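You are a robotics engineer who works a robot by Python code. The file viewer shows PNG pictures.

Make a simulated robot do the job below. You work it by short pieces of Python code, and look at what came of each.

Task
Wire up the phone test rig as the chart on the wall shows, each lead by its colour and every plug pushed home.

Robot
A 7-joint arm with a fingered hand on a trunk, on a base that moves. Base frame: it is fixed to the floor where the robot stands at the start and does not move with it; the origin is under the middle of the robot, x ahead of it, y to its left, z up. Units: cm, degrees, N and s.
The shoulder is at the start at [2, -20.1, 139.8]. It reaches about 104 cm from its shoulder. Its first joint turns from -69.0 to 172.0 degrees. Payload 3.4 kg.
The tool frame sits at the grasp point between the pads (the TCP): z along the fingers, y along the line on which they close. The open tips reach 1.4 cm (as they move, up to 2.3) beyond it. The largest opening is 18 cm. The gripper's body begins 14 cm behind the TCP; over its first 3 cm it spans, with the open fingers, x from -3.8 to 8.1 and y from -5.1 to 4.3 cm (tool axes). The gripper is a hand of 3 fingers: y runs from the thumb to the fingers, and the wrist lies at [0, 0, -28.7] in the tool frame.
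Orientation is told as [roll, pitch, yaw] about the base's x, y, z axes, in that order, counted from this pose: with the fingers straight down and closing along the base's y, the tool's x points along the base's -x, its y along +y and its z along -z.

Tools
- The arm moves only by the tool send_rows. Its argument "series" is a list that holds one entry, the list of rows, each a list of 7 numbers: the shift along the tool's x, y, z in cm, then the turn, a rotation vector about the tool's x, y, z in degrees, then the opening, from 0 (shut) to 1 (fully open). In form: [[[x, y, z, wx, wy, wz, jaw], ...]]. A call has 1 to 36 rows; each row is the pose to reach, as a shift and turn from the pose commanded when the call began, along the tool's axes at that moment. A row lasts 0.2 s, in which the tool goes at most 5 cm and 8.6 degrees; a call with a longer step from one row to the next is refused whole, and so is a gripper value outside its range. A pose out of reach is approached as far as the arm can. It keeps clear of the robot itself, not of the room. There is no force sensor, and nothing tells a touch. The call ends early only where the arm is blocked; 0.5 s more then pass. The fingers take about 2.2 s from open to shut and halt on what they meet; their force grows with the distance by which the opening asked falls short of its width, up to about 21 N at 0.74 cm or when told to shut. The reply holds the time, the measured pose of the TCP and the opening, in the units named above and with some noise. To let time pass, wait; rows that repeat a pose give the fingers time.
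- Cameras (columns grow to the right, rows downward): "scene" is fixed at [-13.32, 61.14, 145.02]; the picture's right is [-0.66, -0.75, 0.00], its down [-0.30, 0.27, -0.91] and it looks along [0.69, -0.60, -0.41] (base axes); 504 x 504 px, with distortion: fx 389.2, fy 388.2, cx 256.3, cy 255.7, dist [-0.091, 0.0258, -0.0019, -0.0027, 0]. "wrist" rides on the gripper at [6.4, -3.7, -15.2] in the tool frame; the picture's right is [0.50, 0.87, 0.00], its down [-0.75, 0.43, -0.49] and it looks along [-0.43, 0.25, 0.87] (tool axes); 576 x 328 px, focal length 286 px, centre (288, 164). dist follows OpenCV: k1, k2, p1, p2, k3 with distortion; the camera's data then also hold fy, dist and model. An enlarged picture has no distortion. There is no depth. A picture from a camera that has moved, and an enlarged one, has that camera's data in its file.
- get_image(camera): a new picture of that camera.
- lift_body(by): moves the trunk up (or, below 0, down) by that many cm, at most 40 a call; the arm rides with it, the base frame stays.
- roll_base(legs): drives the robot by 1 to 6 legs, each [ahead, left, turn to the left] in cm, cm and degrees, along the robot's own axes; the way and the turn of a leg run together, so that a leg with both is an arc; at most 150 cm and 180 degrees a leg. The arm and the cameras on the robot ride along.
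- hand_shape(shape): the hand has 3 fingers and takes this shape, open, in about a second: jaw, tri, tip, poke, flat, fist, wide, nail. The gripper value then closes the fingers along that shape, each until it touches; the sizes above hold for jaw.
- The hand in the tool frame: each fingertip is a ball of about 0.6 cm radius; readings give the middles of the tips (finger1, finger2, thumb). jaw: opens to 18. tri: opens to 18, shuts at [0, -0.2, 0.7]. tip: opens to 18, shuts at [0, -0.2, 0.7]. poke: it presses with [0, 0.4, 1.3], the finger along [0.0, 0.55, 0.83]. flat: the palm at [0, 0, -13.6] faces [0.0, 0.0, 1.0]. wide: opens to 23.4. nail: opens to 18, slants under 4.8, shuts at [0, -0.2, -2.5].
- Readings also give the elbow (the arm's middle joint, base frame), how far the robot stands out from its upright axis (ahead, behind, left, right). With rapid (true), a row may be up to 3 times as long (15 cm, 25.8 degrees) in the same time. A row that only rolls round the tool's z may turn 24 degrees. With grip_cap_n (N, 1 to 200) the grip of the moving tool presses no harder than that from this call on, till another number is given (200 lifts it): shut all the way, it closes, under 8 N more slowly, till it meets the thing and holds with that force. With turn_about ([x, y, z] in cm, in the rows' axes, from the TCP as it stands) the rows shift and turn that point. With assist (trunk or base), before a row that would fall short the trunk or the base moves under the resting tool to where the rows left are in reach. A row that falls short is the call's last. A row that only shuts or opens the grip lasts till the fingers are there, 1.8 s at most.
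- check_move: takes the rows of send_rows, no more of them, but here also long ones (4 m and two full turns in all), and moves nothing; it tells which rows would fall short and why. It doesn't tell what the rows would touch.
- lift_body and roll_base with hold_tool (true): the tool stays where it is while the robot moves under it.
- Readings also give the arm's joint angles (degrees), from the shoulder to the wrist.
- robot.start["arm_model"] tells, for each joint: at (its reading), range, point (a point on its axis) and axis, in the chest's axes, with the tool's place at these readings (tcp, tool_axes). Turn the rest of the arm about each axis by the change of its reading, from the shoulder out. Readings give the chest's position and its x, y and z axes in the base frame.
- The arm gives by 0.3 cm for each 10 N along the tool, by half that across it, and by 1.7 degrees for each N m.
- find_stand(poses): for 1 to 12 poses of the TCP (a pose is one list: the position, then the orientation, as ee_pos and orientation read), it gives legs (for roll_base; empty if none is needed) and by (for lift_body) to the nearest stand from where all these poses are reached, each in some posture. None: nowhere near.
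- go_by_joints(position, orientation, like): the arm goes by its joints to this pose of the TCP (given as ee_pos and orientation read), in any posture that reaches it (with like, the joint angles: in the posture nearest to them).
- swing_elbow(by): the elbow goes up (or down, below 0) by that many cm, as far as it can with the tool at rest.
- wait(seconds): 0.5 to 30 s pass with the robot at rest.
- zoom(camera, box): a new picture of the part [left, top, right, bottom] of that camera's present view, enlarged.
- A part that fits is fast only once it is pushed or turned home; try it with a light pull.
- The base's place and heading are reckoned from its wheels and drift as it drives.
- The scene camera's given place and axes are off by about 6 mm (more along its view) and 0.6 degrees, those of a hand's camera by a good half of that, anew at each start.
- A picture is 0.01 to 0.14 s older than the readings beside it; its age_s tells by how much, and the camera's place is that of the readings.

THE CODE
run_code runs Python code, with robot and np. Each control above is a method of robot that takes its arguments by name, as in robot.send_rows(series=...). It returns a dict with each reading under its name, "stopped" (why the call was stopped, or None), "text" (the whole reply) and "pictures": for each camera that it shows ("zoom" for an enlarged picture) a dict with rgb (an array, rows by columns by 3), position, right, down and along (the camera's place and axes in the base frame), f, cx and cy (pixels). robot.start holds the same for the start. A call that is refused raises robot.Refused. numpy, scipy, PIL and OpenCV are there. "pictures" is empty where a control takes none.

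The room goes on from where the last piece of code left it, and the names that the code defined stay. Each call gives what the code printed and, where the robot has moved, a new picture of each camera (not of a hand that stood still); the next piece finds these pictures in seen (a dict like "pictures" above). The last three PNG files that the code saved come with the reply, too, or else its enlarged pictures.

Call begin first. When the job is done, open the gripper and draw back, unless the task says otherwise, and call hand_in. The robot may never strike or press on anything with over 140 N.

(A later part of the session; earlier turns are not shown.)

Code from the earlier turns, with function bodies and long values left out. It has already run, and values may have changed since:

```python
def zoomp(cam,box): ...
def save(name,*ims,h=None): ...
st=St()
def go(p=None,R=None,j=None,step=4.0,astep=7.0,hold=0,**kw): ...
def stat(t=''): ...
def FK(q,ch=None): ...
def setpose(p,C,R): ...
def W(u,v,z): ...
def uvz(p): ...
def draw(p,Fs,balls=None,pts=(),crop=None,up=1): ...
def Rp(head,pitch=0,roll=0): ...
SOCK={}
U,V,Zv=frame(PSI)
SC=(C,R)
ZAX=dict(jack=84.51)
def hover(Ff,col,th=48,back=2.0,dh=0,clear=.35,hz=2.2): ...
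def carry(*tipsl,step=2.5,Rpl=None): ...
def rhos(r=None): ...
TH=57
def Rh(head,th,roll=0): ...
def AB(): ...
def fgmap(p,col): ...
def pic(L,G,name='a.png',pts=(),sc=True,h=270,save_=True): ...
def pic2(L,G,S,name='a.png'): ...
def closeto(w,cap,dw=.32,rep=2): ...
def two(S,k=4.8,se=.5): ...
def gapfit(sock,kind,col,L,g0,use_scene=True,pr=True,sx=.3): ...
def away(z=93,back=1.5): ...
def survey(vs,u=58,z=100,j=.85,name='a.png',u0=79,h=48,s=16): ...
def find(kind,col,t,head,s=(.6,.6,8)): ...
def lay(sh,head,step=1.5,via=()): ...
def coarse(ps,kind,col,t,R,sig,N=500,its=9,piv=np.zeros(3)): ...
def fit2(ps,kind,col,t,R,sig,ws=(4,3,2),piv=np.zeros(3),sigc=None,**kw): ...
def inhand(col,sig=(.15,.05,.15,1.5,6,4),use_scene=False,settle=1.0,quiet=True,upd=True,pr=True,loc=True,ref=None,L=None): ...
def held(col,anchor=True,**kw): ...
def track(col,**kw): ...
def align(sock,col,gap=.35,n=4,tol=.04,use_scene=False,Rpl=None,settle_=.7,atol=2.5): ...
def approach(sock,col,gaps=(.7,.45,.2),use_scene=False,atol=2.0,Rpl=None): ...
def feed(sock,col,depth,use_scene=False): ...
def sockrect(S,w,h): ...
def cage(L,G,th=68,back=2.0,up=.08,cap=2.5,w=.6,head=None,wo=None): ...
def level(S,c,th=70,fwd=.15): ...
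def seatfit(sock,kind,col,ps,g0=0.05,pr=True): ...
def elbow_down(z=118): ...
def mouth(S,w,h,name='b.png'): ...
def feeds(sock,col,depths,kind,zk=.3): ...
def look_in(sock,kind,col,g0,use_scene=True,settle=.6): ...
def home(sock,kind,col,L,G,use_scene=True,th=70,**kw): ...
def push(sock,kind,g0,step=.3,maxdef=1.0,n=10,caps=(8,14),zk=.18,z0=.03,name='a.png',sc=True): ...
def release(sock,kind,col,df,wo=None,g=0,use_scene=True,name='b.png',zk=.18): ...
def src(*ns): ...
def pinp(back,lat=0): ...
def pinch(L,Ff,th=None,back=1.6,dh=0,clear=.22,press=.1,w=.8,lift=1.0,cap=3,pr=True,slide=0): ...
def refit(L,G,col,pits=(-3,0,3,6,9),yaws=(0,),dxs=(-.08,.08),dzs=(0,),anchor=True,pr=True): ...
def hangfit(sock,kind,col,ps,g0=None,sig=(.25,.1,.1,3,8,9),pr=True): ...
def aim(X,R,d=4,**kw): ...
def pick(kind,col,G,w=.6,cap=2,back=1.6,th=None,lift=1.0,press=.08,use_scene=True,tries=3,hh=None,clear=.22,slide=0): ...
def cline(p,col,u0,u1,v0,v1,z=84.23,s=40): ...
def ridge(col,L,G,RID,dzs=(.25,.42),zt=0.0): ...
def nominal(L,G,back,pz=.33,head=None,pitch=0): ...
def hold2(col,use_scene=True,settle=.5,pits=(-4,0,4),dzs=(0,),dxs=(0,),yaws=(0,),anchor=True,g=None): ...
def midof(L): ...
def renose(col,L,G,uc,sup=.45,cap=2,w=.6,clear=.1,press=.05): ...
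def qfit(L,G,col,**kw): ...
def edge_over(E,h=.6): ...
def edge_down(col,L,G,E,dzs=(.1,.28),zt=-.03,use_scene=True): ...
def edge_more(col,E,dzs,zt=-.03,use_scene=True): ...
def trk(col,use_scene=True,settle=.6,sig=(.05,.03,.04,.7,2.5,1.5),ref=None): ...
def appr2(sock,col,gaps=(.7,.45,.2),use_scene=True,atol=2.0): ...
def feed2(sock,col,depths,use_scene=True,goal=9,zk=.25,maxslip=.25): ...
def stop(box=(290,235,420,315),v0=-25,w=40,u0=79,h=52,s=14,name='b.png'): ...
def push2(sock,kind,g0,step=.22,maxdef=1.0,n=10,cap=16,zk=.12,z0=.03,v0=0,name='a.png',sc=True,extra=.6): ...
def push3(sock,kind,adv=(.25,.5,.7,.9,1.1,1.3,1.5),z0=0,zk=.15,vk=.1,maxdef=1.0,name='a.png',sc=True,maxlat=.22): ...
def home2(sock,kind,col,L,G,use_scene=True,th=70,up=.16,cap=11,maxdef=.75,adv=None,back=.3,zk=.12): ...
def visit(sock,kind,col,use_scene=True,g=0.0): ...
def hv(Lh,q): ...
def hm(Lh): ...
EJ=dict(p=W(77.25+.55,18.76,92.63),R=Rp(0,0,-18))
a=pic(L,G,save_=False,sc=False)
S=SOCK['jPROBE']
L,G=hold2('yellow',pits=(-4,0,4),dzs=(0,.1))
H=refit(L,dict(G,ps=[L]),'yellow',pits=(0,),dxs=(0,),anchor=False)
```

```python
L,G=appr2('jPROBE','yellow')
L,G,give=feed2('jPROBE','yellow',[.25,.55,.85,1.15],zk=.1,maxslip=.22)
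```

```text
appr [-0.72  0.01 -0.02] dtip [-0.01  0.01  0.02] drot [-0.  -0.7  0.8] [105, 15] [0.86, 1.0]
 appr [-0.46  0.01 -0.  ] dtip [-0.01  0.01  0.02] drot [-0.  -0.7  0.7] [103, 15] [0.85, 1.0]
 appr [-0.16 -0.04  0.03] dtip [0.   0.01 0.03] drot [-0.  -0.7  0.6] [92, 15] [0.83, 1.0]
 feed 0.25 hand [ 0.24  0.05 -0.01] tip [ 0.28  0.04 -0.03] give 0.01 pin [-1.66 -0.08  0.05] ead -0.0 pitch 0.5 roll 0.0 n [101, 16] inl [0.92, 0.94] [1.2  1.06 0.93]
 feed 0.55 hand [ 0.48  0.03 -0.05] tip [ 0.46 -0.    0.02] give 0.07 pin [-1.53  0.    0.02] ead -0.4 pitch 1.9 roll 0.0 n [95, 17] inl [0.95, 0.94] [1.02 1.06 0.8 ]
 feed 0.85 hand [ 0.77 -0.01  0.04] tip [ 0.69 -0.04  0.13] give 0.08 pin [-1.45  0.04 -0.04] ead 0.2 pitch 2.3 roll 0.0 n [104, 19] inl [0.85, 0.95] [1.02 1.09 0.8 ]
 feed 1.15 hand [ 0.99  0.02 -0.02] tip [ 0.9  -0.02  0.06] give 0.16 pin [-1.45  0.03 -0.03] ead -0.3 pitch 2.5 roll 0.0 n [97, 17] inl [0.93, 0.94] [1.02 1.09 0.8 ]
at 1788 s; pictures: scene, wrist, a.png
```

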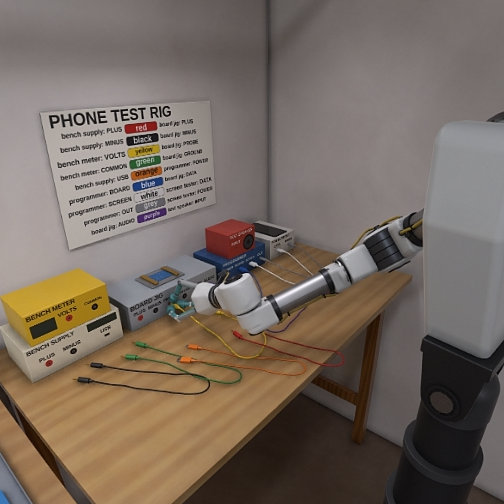

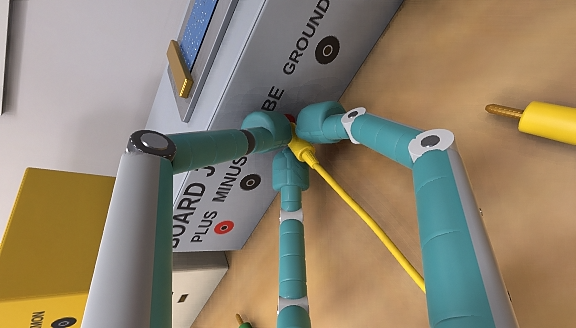

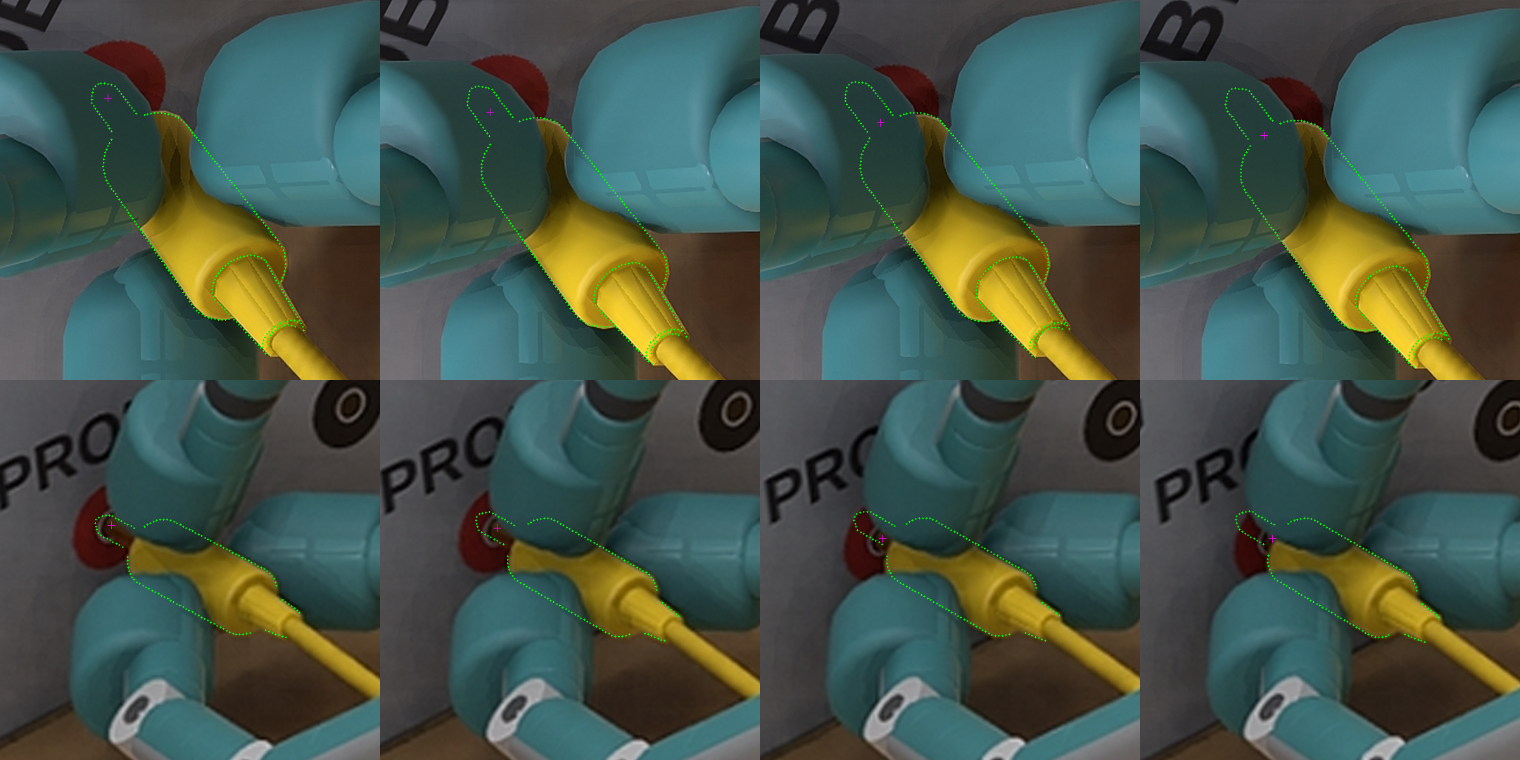

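```python
L,G=release('jPROBE','banana','yellow',give,g=G['gap'],name='c.png')
assert G['n'][0]>70 and G['inl'][0]>.7
L,G=home2('jPROBE','banana','yellow',L,G)
```

```text
seat gap 0.567 sh [76.69  5.54 87.19] head 0.2 pitch 1.7 roll -0.0 n [149, 63] inl [0.93, 0.94] sd [0.02 0.01 0.02 0.01 0.51 0.34]
 cage [0.82 0.93 1.07] 1.09 [[73.57, 4.81, 86.71], [73.57, 6.32, 86.69], [74.02, 5.58, 88.14]] [73.77  5.53 87.1 ]
 push 0.3 give [ 0.31 -0.   -0.14] centre [-3.44  0.    0.3 ] [0.73 0.82 0.51]
 push 0.55 give [ 0.39  0.01 -0.13] centre [-3.28  0.03  0.33] [0.73 0.82 0.51]
 push 0.8 give [ 0.3  -0.01 -0.07] centre [-2.93  0.05  0.28] [0.73 0.82 0.51]
 push 1.05 give [ 0.43  0.   -0.09] centre [-2.82  0.03  0.29] [0.73 0.81 0.51]
 push 1.3 give [ 0.64  0.02 -0.1 ] centre [-2.77  0.03  0.31] [0.73 0.81 0.32]
 push 1.55 give [ 0.83  0.01 -0.06] centre [-2.71  0.06  0.3 ] [0.76 0.81 0.42]
seat gap -0.096 sh [77.35  5.55 87.21] head -1.0 pitch 0.2 roll 0.0 n [137, 59] inl [0.92, 0.92] sd [0.03 0.01 0.02 0.01 0.45 0.36]
at 1811 s; pictures: scene, wrist, c.png, a.png, b.png
```

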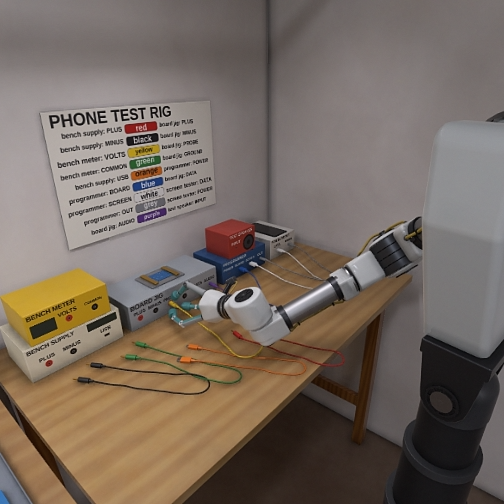

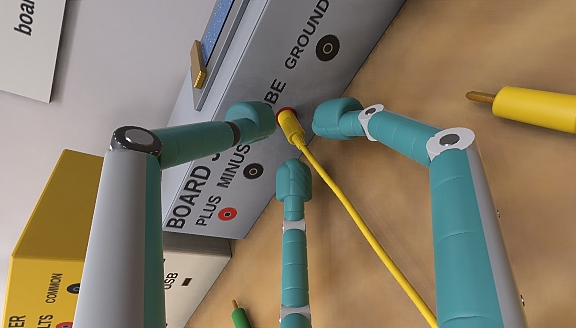

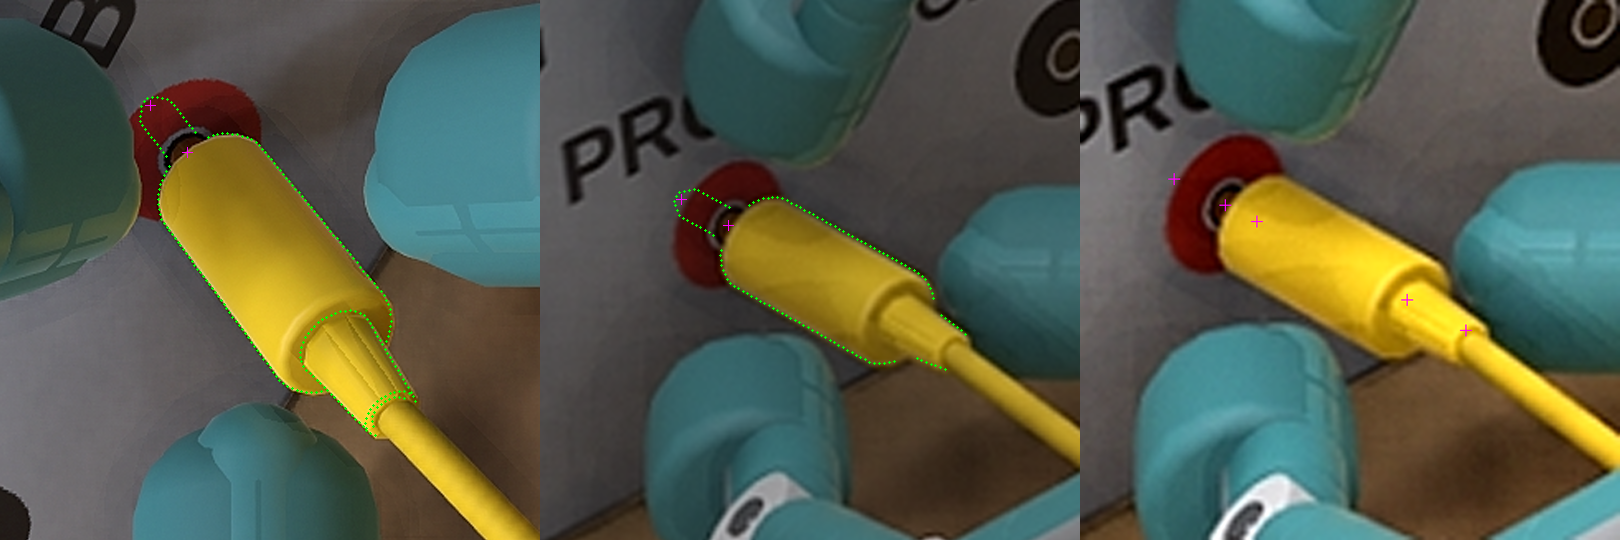

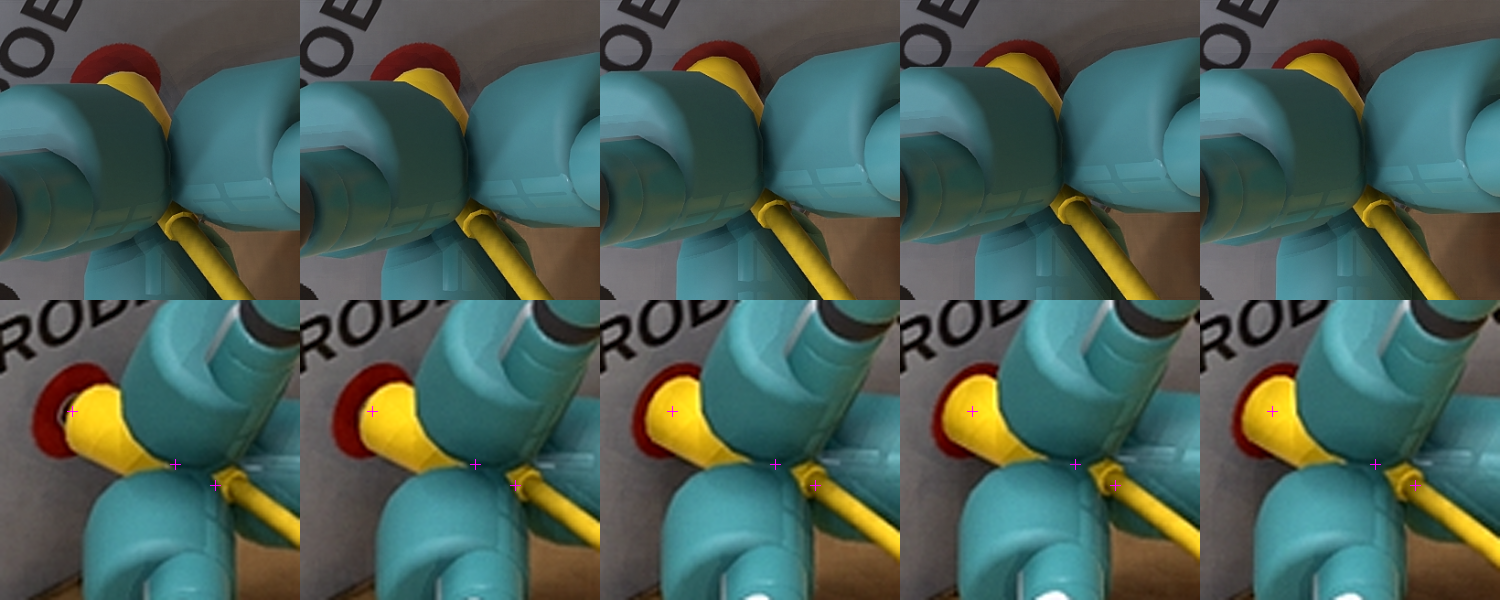

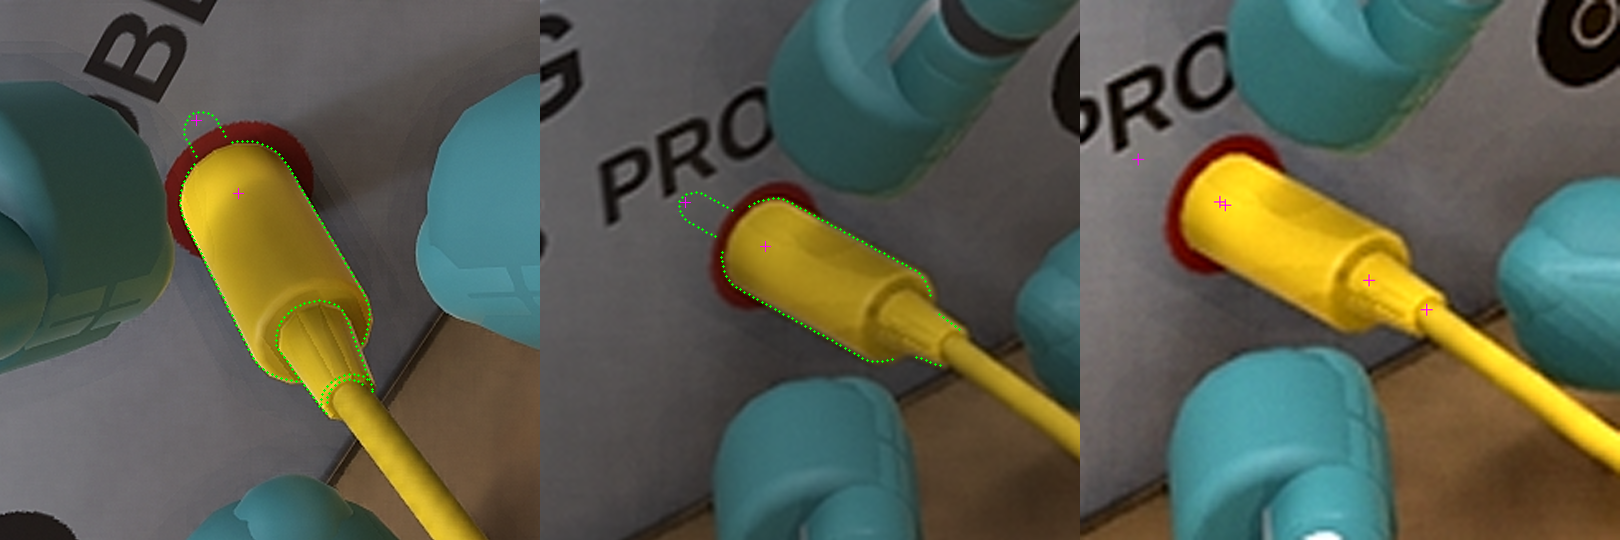

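```python
q=st.r['joint angles'];a,B,pts,axs=FK(q);print(q,[uvz(p).round(1).tolist() for p in pts],[uvz(x).round(2).tolist() for x in axs[4:]])
z=zoomp('scene',[215,265,325,375]);z=setpose(z,*SC)
w=pts[5];ax=axs[5]*(-1 if axs[5][2]>0 else 1)
save('a.png',draw(z,[],pts=[w+ax*d for d in (0,4,8,12)]+[np.r_[(w+ax*10)[:2],84.03]]));print([uvz(w+ax*d) for d in (0,4,8,12)])
```

```text
[43.8, 16.4, -89.6, 71.0, -34.4, -50.9, -74.2] [[0.7, -1.2, 135.9], [-0.4, -8.6, 135.9], [6.7, -13.0, 127.9], [24.4, -20.3, 108.7], [31.8, -13.9, 102.1], [46.6, 5.9, 98.0], [51.7, 5.9, 96.1]] [[0.52, 0.74, -0.42], [0.32, 0.28, 0.9], [0.94, 0.0, -0.33]]
[array([46.55,  5.91, 97.98]), array([45.27,  4.78, 94.37]), array([43.99,  3.65, 90.75]), array([42.71,  2.51, 87.13])]
at 1811 s; pictures: a.png
```

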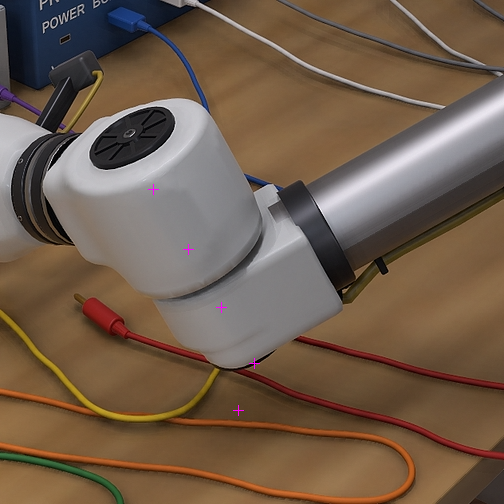

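```python
away();P=survey([-6,10,25],u=55,z=104,j=.9,s=18,h=46)
```

```text
at 1824 s; pictures: scene, wrist, a.png
```

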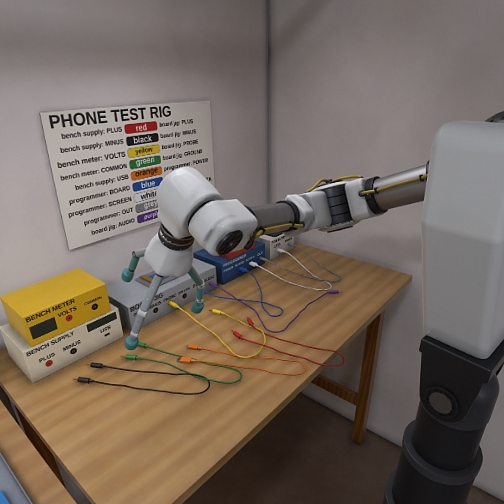

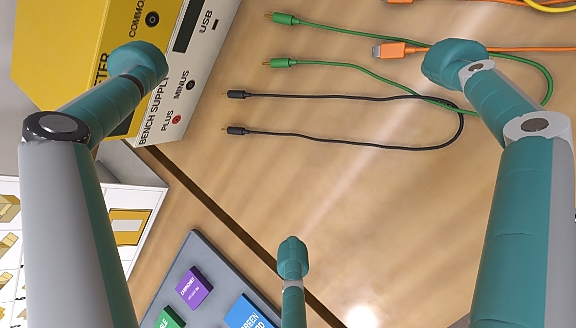

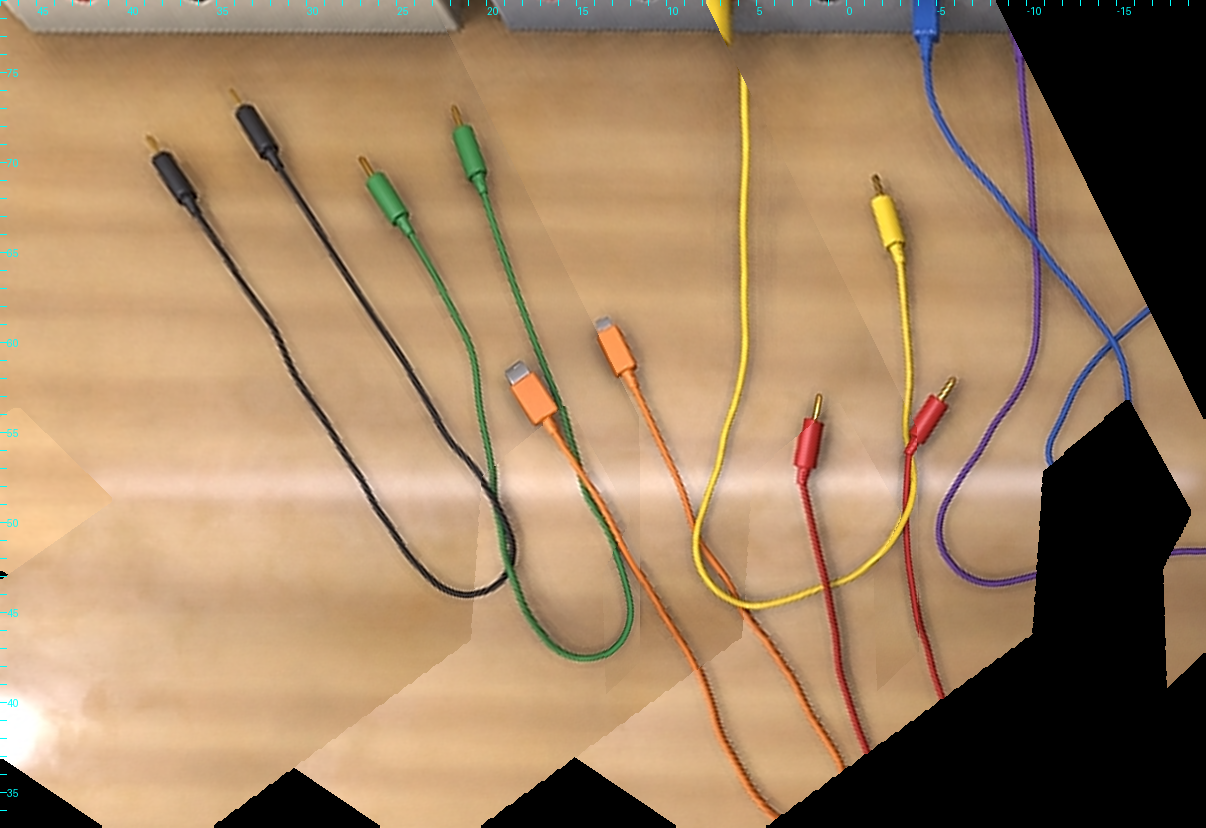

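```python
go(W(57,17,95),Rh(20,50),j=.15,step=3,astep=5);stat()
L,G=hover(dict(kind='A',t=W(57.9,18.15,ZAX['A']),R=Rp(32)),'orange',th=TH,back=1.8);stat()
im0=pic(L,G,sc=False,save_=False);save('b.png',(fgmap(L,'orange')*255).astype(np.uint8)[...,None].repeat(3,2))
if G['n'][0]>80 and G['inl'][0]>.7:
    pinch(L,G,back=1.8,press=.12,w=1.1,cap=4)
    L,G,ok=held('orange',use_scene=True,settle=.5);print(ok)
save('a.png',*im0,*pic(L,G,save_=False))
```

```text
t 1826.1 pos [53.97, 25.22, 94.87] dev [ 0.07  0.07 -0.13] [ 0.  0. -0.] w 2.73 elb [31.1, -21.33, 115.98] q [58.1, 22.7, -101.9, 112.7, 2.4, -67.4, -97.5]
hover sh [57.88 18.05 84.45] head 32.1 pitch 0.3 roll 0.3 n [175] inl [0.8] sd [0.02 0.01 0.02 0.88 0.43 0.26]
 t 1828.9 pos [53.06, 25.36, 88.04] dev [-0.16  0.14 -0.11] [ 0.01  0.14 -0.2 ] w 2.91 elb [27.34, -23.77, 112.66] q [50.5, 27.7, -104.0, 102.1, -16.6, -43.7, -95.4]
 shut t 1833.3 z [84.96 84.77 86.04] [1.31 1.42 0.81] 1.44 dev [-0.02  0.08 -0.14]
hand sh [58.01 18.08 85.64] head 32.3 pitch -1.3 roll 0.0 n [103, 53] inl [0.82, 0.91] tip [58.81 18.59 85.62] pinch [-1.67  0.01  0.22] dtip [0.09 0.01 0.24] drot [-0.4  1.4 -0.1]
True
at 1835 s; pictures: scene, wrist, b.png, a.png
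```

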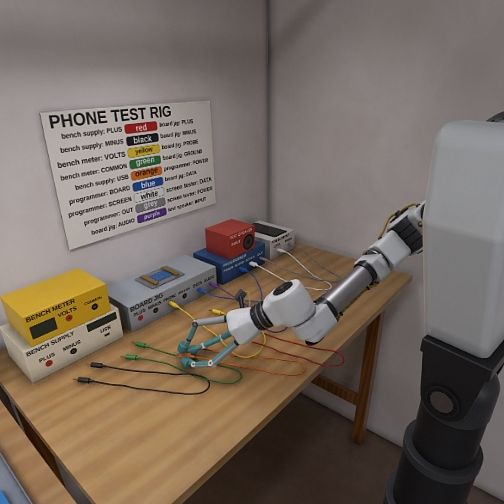

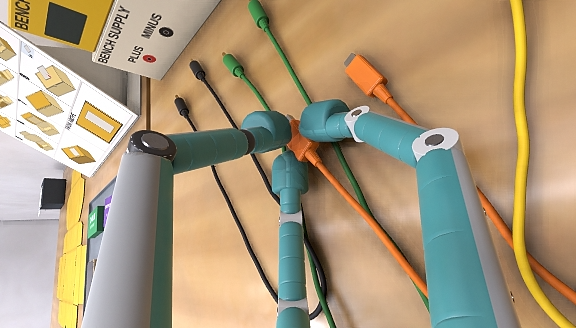

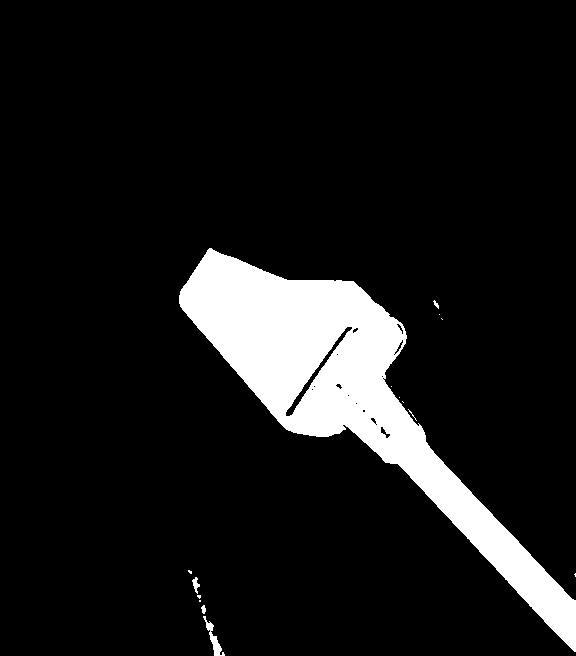

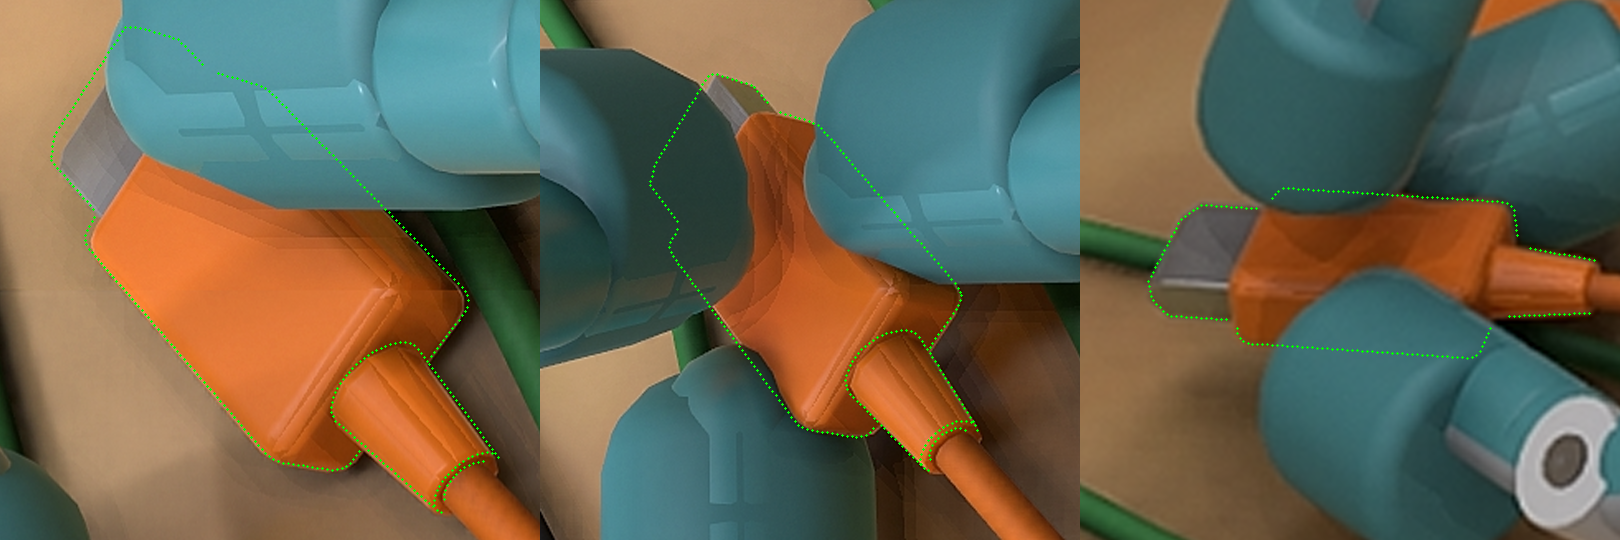

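```python
stat()
S=SOCK['uUSB']
carry(W(60,19,88.5),step=1.5,Rpl=Rp(28));carry(W(67,24,89),W(72.5,26,88.2),step=1.5,Rpl=Rp(16));stat()
for i in range(3): L,G,ok=held('orange',use_scene=True,settle=.5)
print(ok,rhos());pic(L,G)
```

```text
 t 1834.9 pos [53.18, 25.04, 86.75] dev [-0.03  0.16 -0.18] [-0.1   0.33  0.14] w 1.44 elb [27.09, -24.57, 111.9] q [49.4, 27.9, -103.7, 100.3, -18.1, -41.5, -94.8]
 t 1838.4 pos [65.09, 35.23, 89.1] dev [-0.05  0.19 -0.11] [0.14 0.21 0.3 ] w 1.44 elb [30.66, -8.38, 111.46] q [51.5, 3.6, -97.6, 74.1, -9.4, -50.6, -92.1]
hand sh [71.56 25.91 87.97] head 16.4 pitch -0.8 roll 0.3 n [94, 41] inl [0.73, 0.93] tip [72.47 26.18 87.95] pinch [-1.71 -0.    0.27] dtip [ 0.04  0.02 -0.08] drot [0.1 0.8 0. ]
hand sh [71.55 25.92 87.97] head 16.3 pitch -0.8 roll 0.5 n [98, 41] inl [0.78, 0.93] tip [72.46 26.19 87.95] pinch [-1.71 -0.    0.27] dtip [ 0. -0.  0.] drot [ 0.2 -0.1 -0. ]
hand sh [71.54 25.92 87.97] head 16.4 pitch -0.6 roll 0.4 n [95, 42] inl [0.79, 0.93] tip [72.46 26.19 87.96] pinch [-1.71 -0.    0.27] dtip [-0.    0.01  0.01] drot [-0.  -0.1  0.1]
True [1.31 1.42 0.81]
at 1840 s; pictures: scene, wrist, a.png
```

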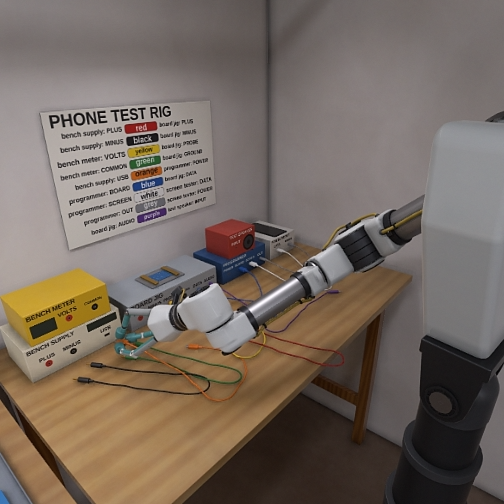

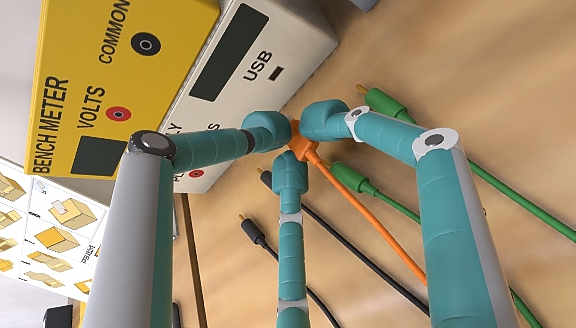

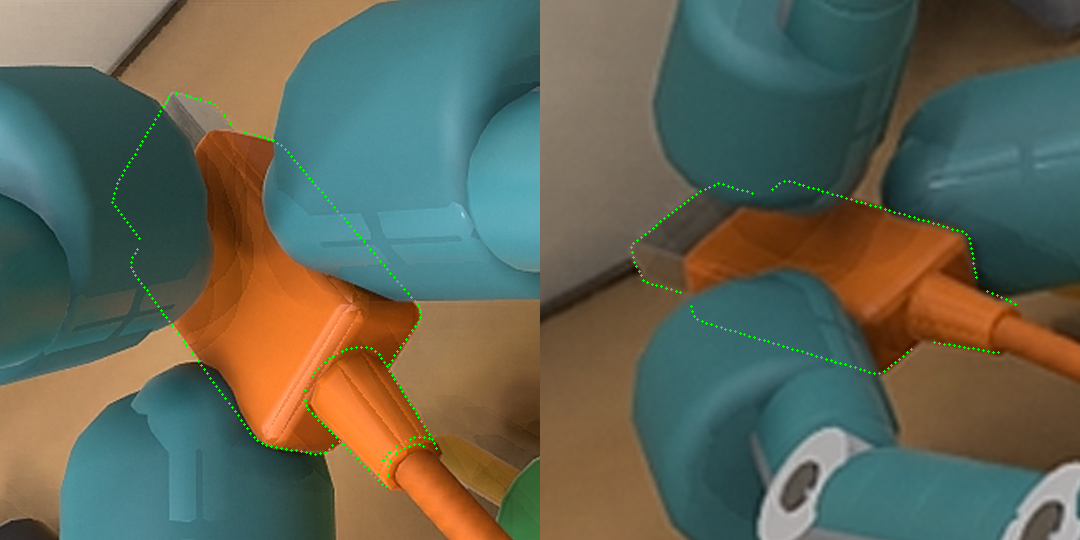

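```python
carry(S-3*U+[0,0,.3],step=1.5)
L,G=appr2('uUSB','orange',use_scene=False);pic2(L,G,S);mouth(S,1.3,.55);stat()
```

```text
appr [-0.67 -0.   -0.06] dtip [0.   0.04 0.02] drot [-0.  -0.3  0.7] [92] [0.85]
 appr [-0.47 -0.02 -0.  ] dtip [0.   0.05 0.02] drot [-0.  -0.2  0.8] [87] [0.82]
 appr [-0.21 -0.05 -0.  ] dtip [ 0.01  0.01 -0.  ] drot [-0.1  0.   0.3] [95] [0.78]
 t 1846.6 pos [69.33, 36.43, 88.33] dev [-0.08  0.21 -0.09] [-0.19  0.08  0.19] w 1.44 elb [28.81, 1.65, 111.6] q [49.9, -11.1, -95.4, 52.4, -9.9, -57.6, -85.2]
at 1847 s; pictures: scene, wrist, a.png, b.png
```

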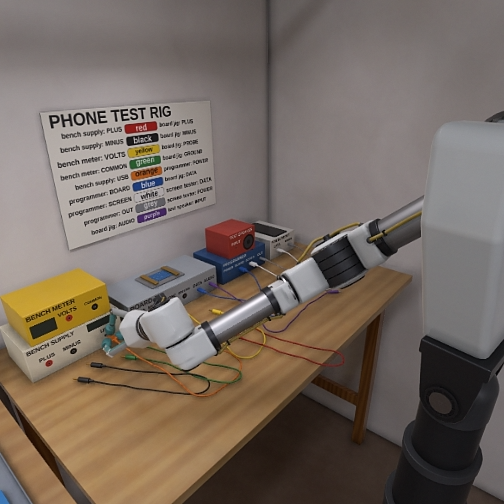

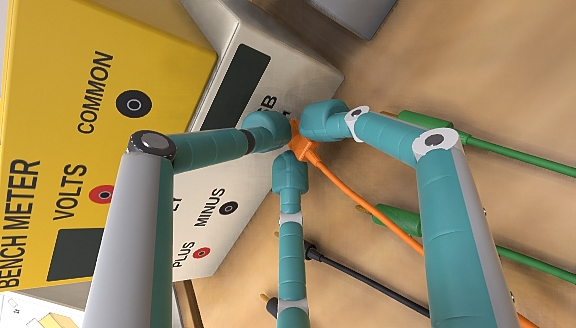

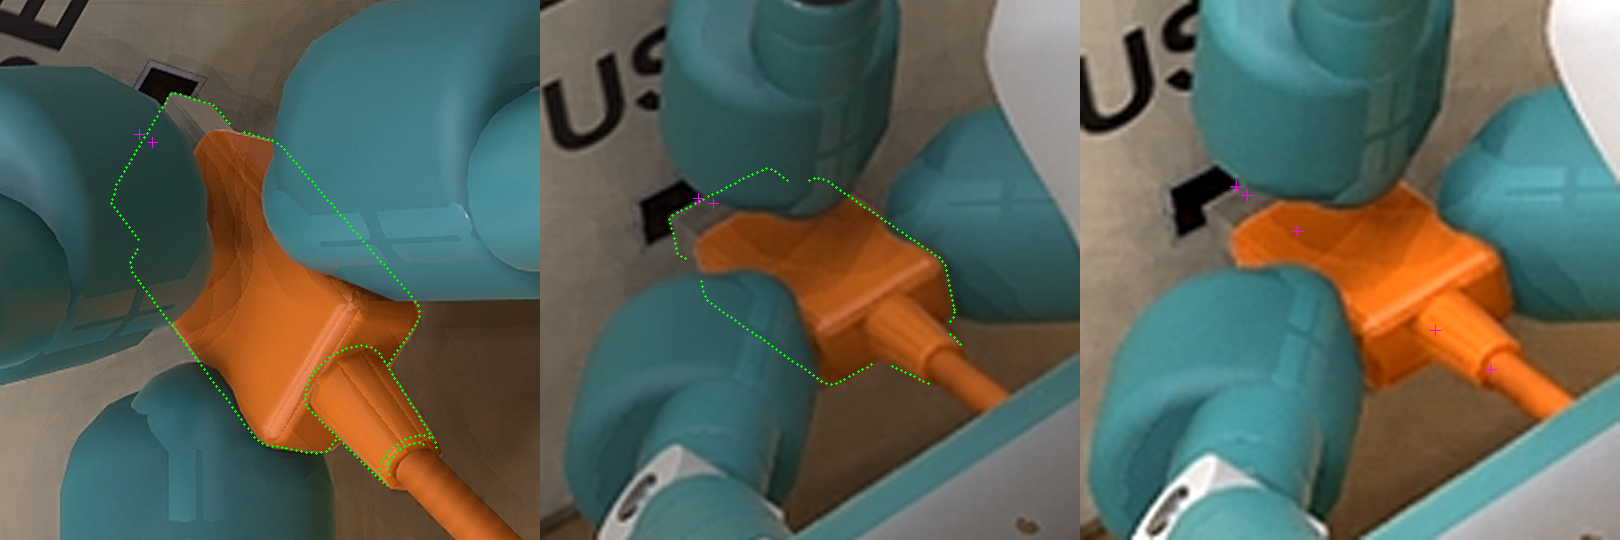

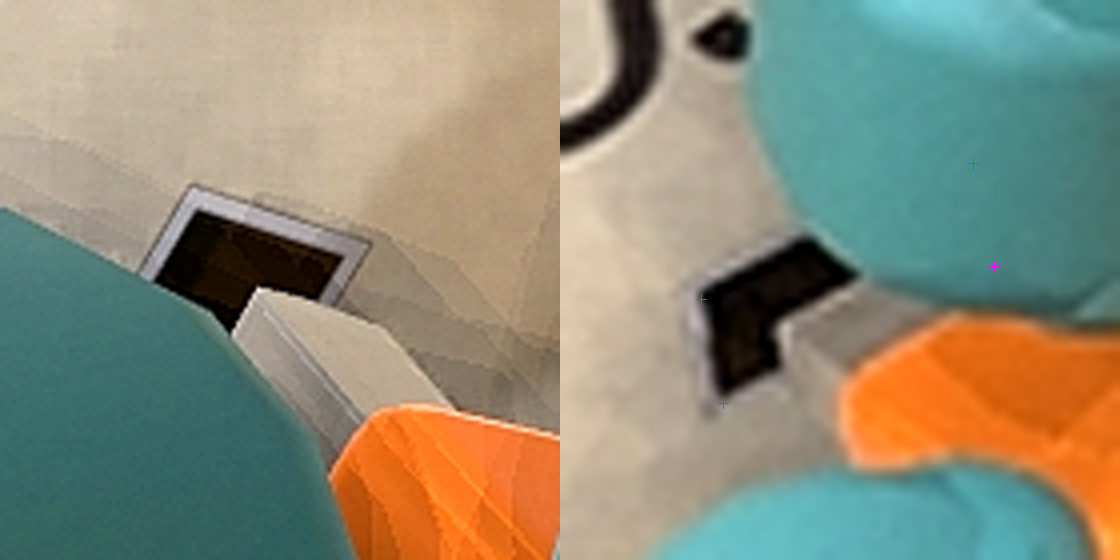

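```python
L,G,give=feed2('uUSB','orange',[.2],use_scene=True);mouth(S,1.3,.55)
```

```text
feed 0.2 hand [0.17 0.   0.04] tip [ 0.15  0.01 -0.12] give 0.03 pin [-1.7 -0.   0.3] ead 0.4 pitch -2.8 roll -0.2 n [86, 22] inl [0.88, 0.86] [1.31 1.42 0.81]
at 1848 s; pictures: scene, wrist, a.png, b.png
```

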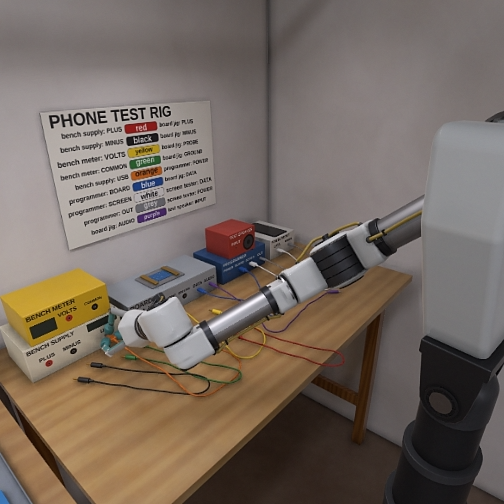

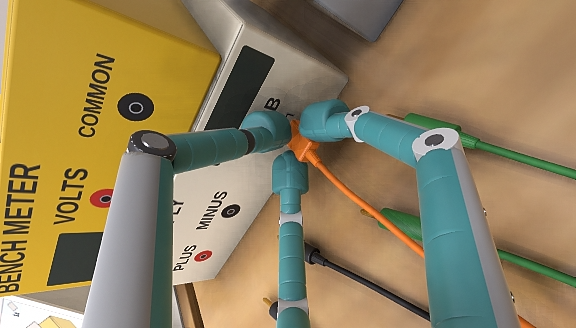

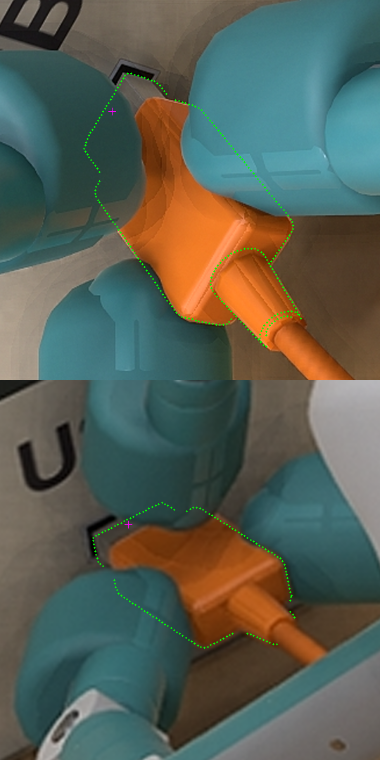

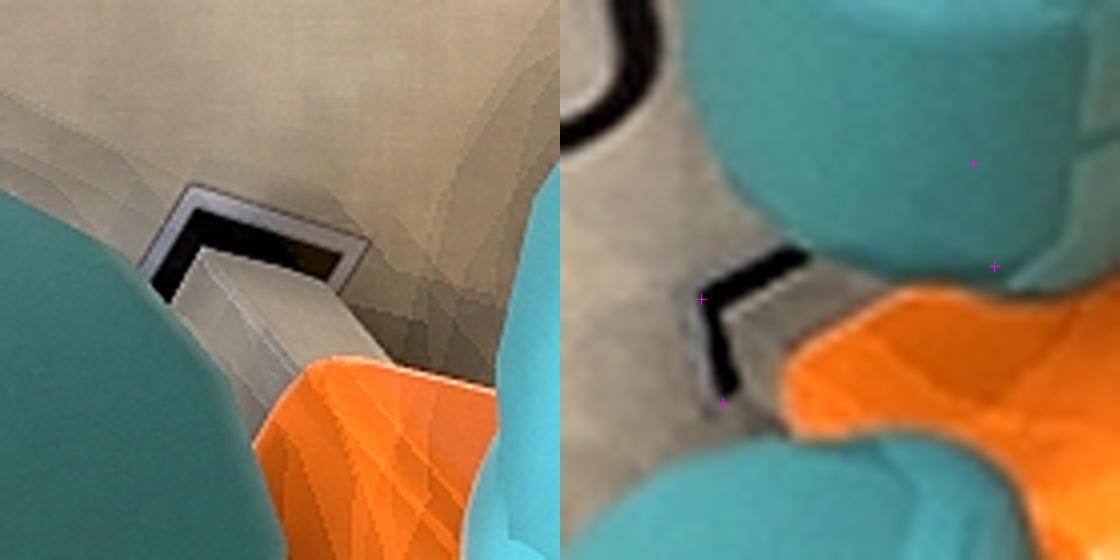

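```python
go(grip_cap_n=10,hold=2)
give,g=feeds('uUSB','orange',[.5,.75,1.0],'A',zk=.15)
```

```text
feed 0.5 hand-tip [0.4  0.01 0.04] give 0.10 gap 0.76 ead 0.4 pitch 1.2 roll 0.2 n [117] inl [0.91] [1.34 1.28 1.16]
 feed 0.75 hand-tip [0.55 0.03 0.1 ] give 0.20 gap 0.66 ead 1.2 pitch 0.3 roll 0.3 n [123] inl [0.85] [1.37 1.36 1.16]
 feed 1.0 hand-tip [0.68 0.04 0.09] give 0.32 gap 0.57 ead -0.4 pitch 1.3 roll 0.0 n [112] inl [0.84] [1.29 1.4  1.16]
at 1855 s; pictures: scene, wrist, a.png
```

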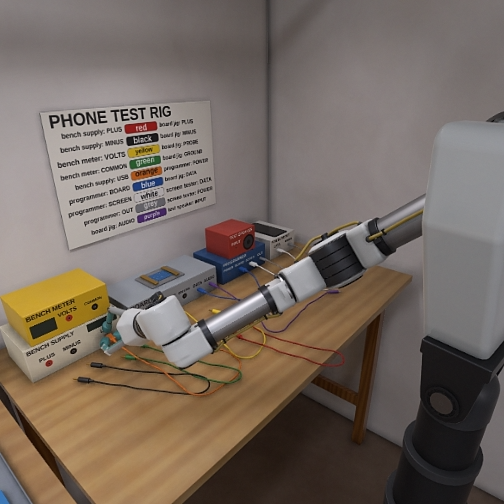

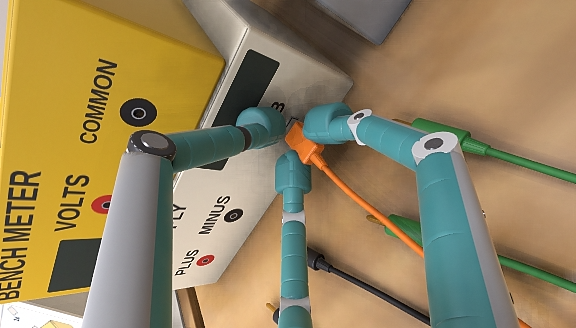

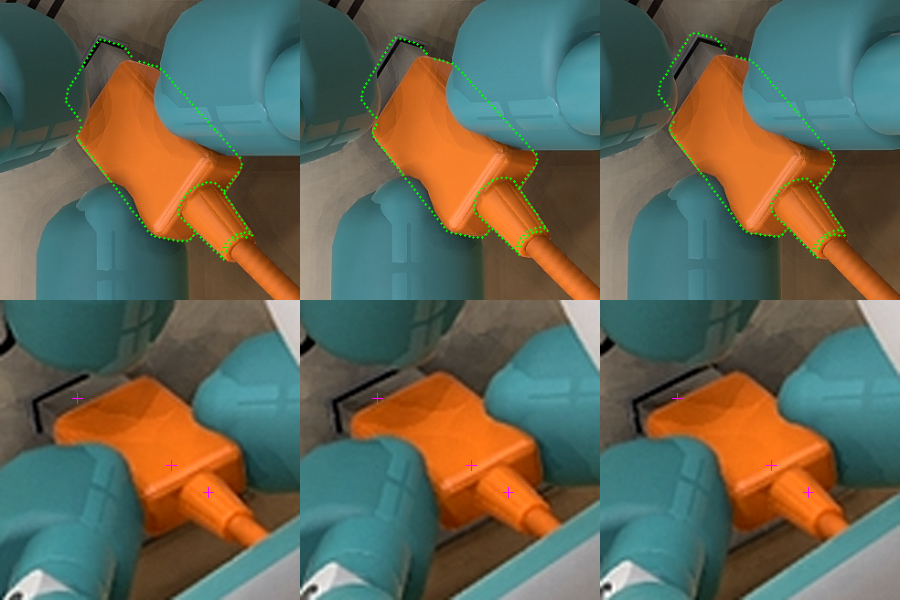

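```python
give,g=feeds('uUSB','orange',[1.25],'A',zk=.15)
L,G=release('uUSB','A','orange',give,g=g,name='c.png')
```

```text
feed 1.25 hand-tip [0.8  0.04 0.06] give 0.45 gap 0.49 ead 0.1 pitch 1.0 roll -0.1 n [116] inl [0.84] [1.18 1.27 1.16]
seat gap 0.537 sh [76.72 25.9  87.1 ] head -1.0 pitch 5.6 roll 0.1 n [92, 58] inl [0.82, 0.84] sd [0.02 0.01 0.03 1.31 0.78 0.4 ]
at 1861 s; pictures: scene, wrist, a.png, c.png
```

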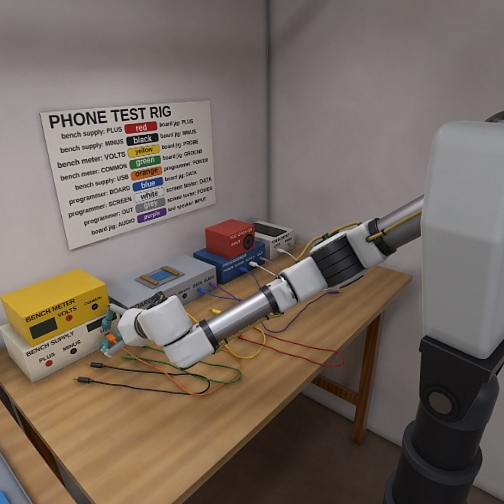

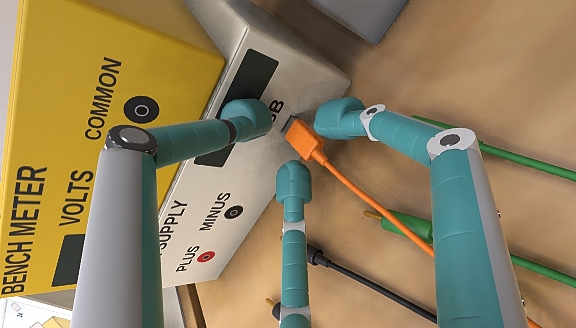

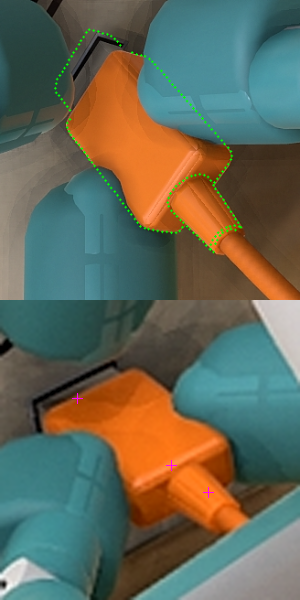

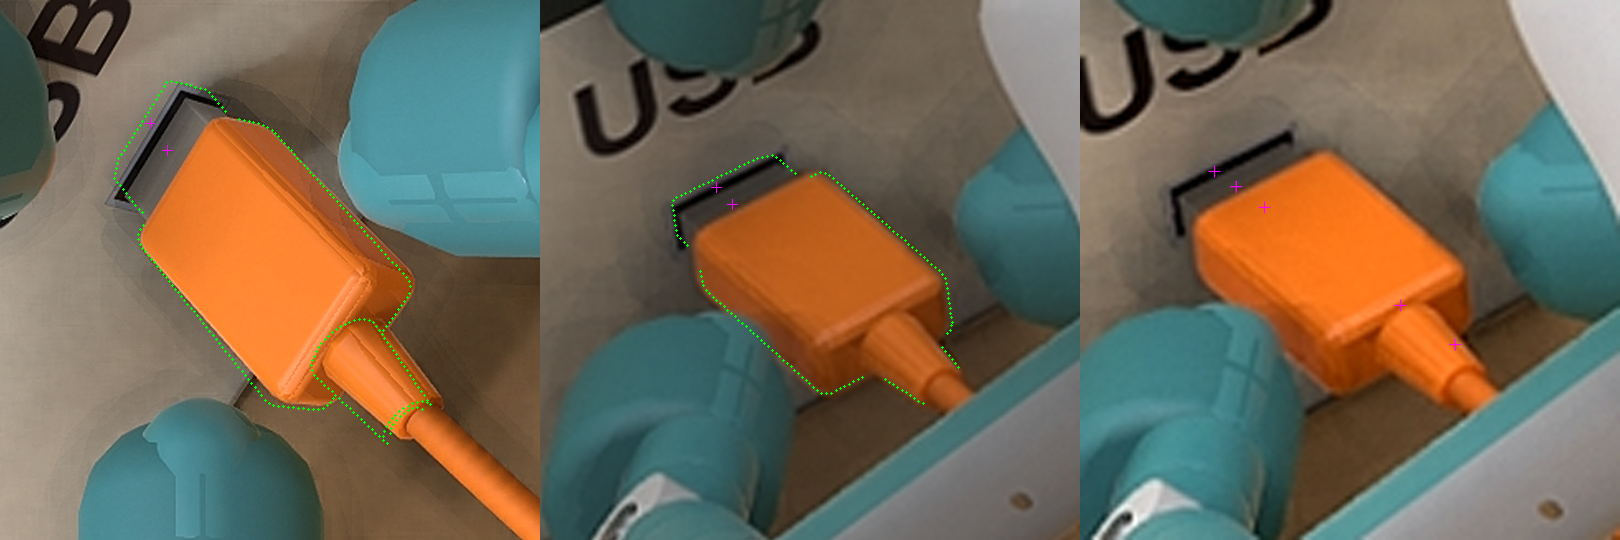

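```python
G=hangfit('uUSB','A','orange',G['ps'],g0=.54,sig=(.15,.06,.06,2,4,4));pic2(L,G,S,'c.png')
assert G['n'][0]>70 and G['inl'][0]>.7
L,G=home2('uUSB','A','orange',L,G,up=.12,maxdef=.85)
```

```text
hang gap 0.483 sh [76.77 25.93 87.07] head 0.4 pitch 6.8 roll 0.8 n [128, 55] inl [0.91, 0.89] sd [0.02 0.01 0.03 1.63 0.8  0.36] [165, 165, 165]
 cage [0.89 0.77 1.04] 1.12 [[73.58, 25.01, 86.27], [73.61, 26.44, 86.37], [74.07, 25.81, 87.7]] [73.93 25.91 86.74]
 push 0.3 give [ 0.42 -0.09 -0.07] centre [-3.42  0.09  0.19] [0.88 0.94 0.51]
 push 0.55 give [ 0.36 -0.06 -0.05] centre [-3.1   0.1   0.21] [0.88 0.94 0.51]
 push 0.8 give [ 0.44 -0.05 -0.03] centre [-2.94  0.08  0.19] [0.97 0.94 0.51]
 push 1.05 give [ 0.64 -0.06  0.01] centre [-2.89  0.1   0.16] [0.97 0.85 0.41]
 push 1.3 give [ 0.85 -0.05  0.03] centre [-2.85  0.11  0.16] [1.04 1.05 0.33]
 push 1.55 give [ 1.06 -0.03  0.06] centre [-2.81  0.12  0.16] [1.04 1.05 0.27]
seat gap -0.036 sh [77.29 25.94 87.15] head -0.3 pitch 1.0 roll -0.4 n [119, 57] inl [0.75, 0.86] sd [0.03 0.02 0.02 1.16 0.64 0.5 ]
at 1883 s; pictures: scene, wrist, c.png, a.png, b.png
```

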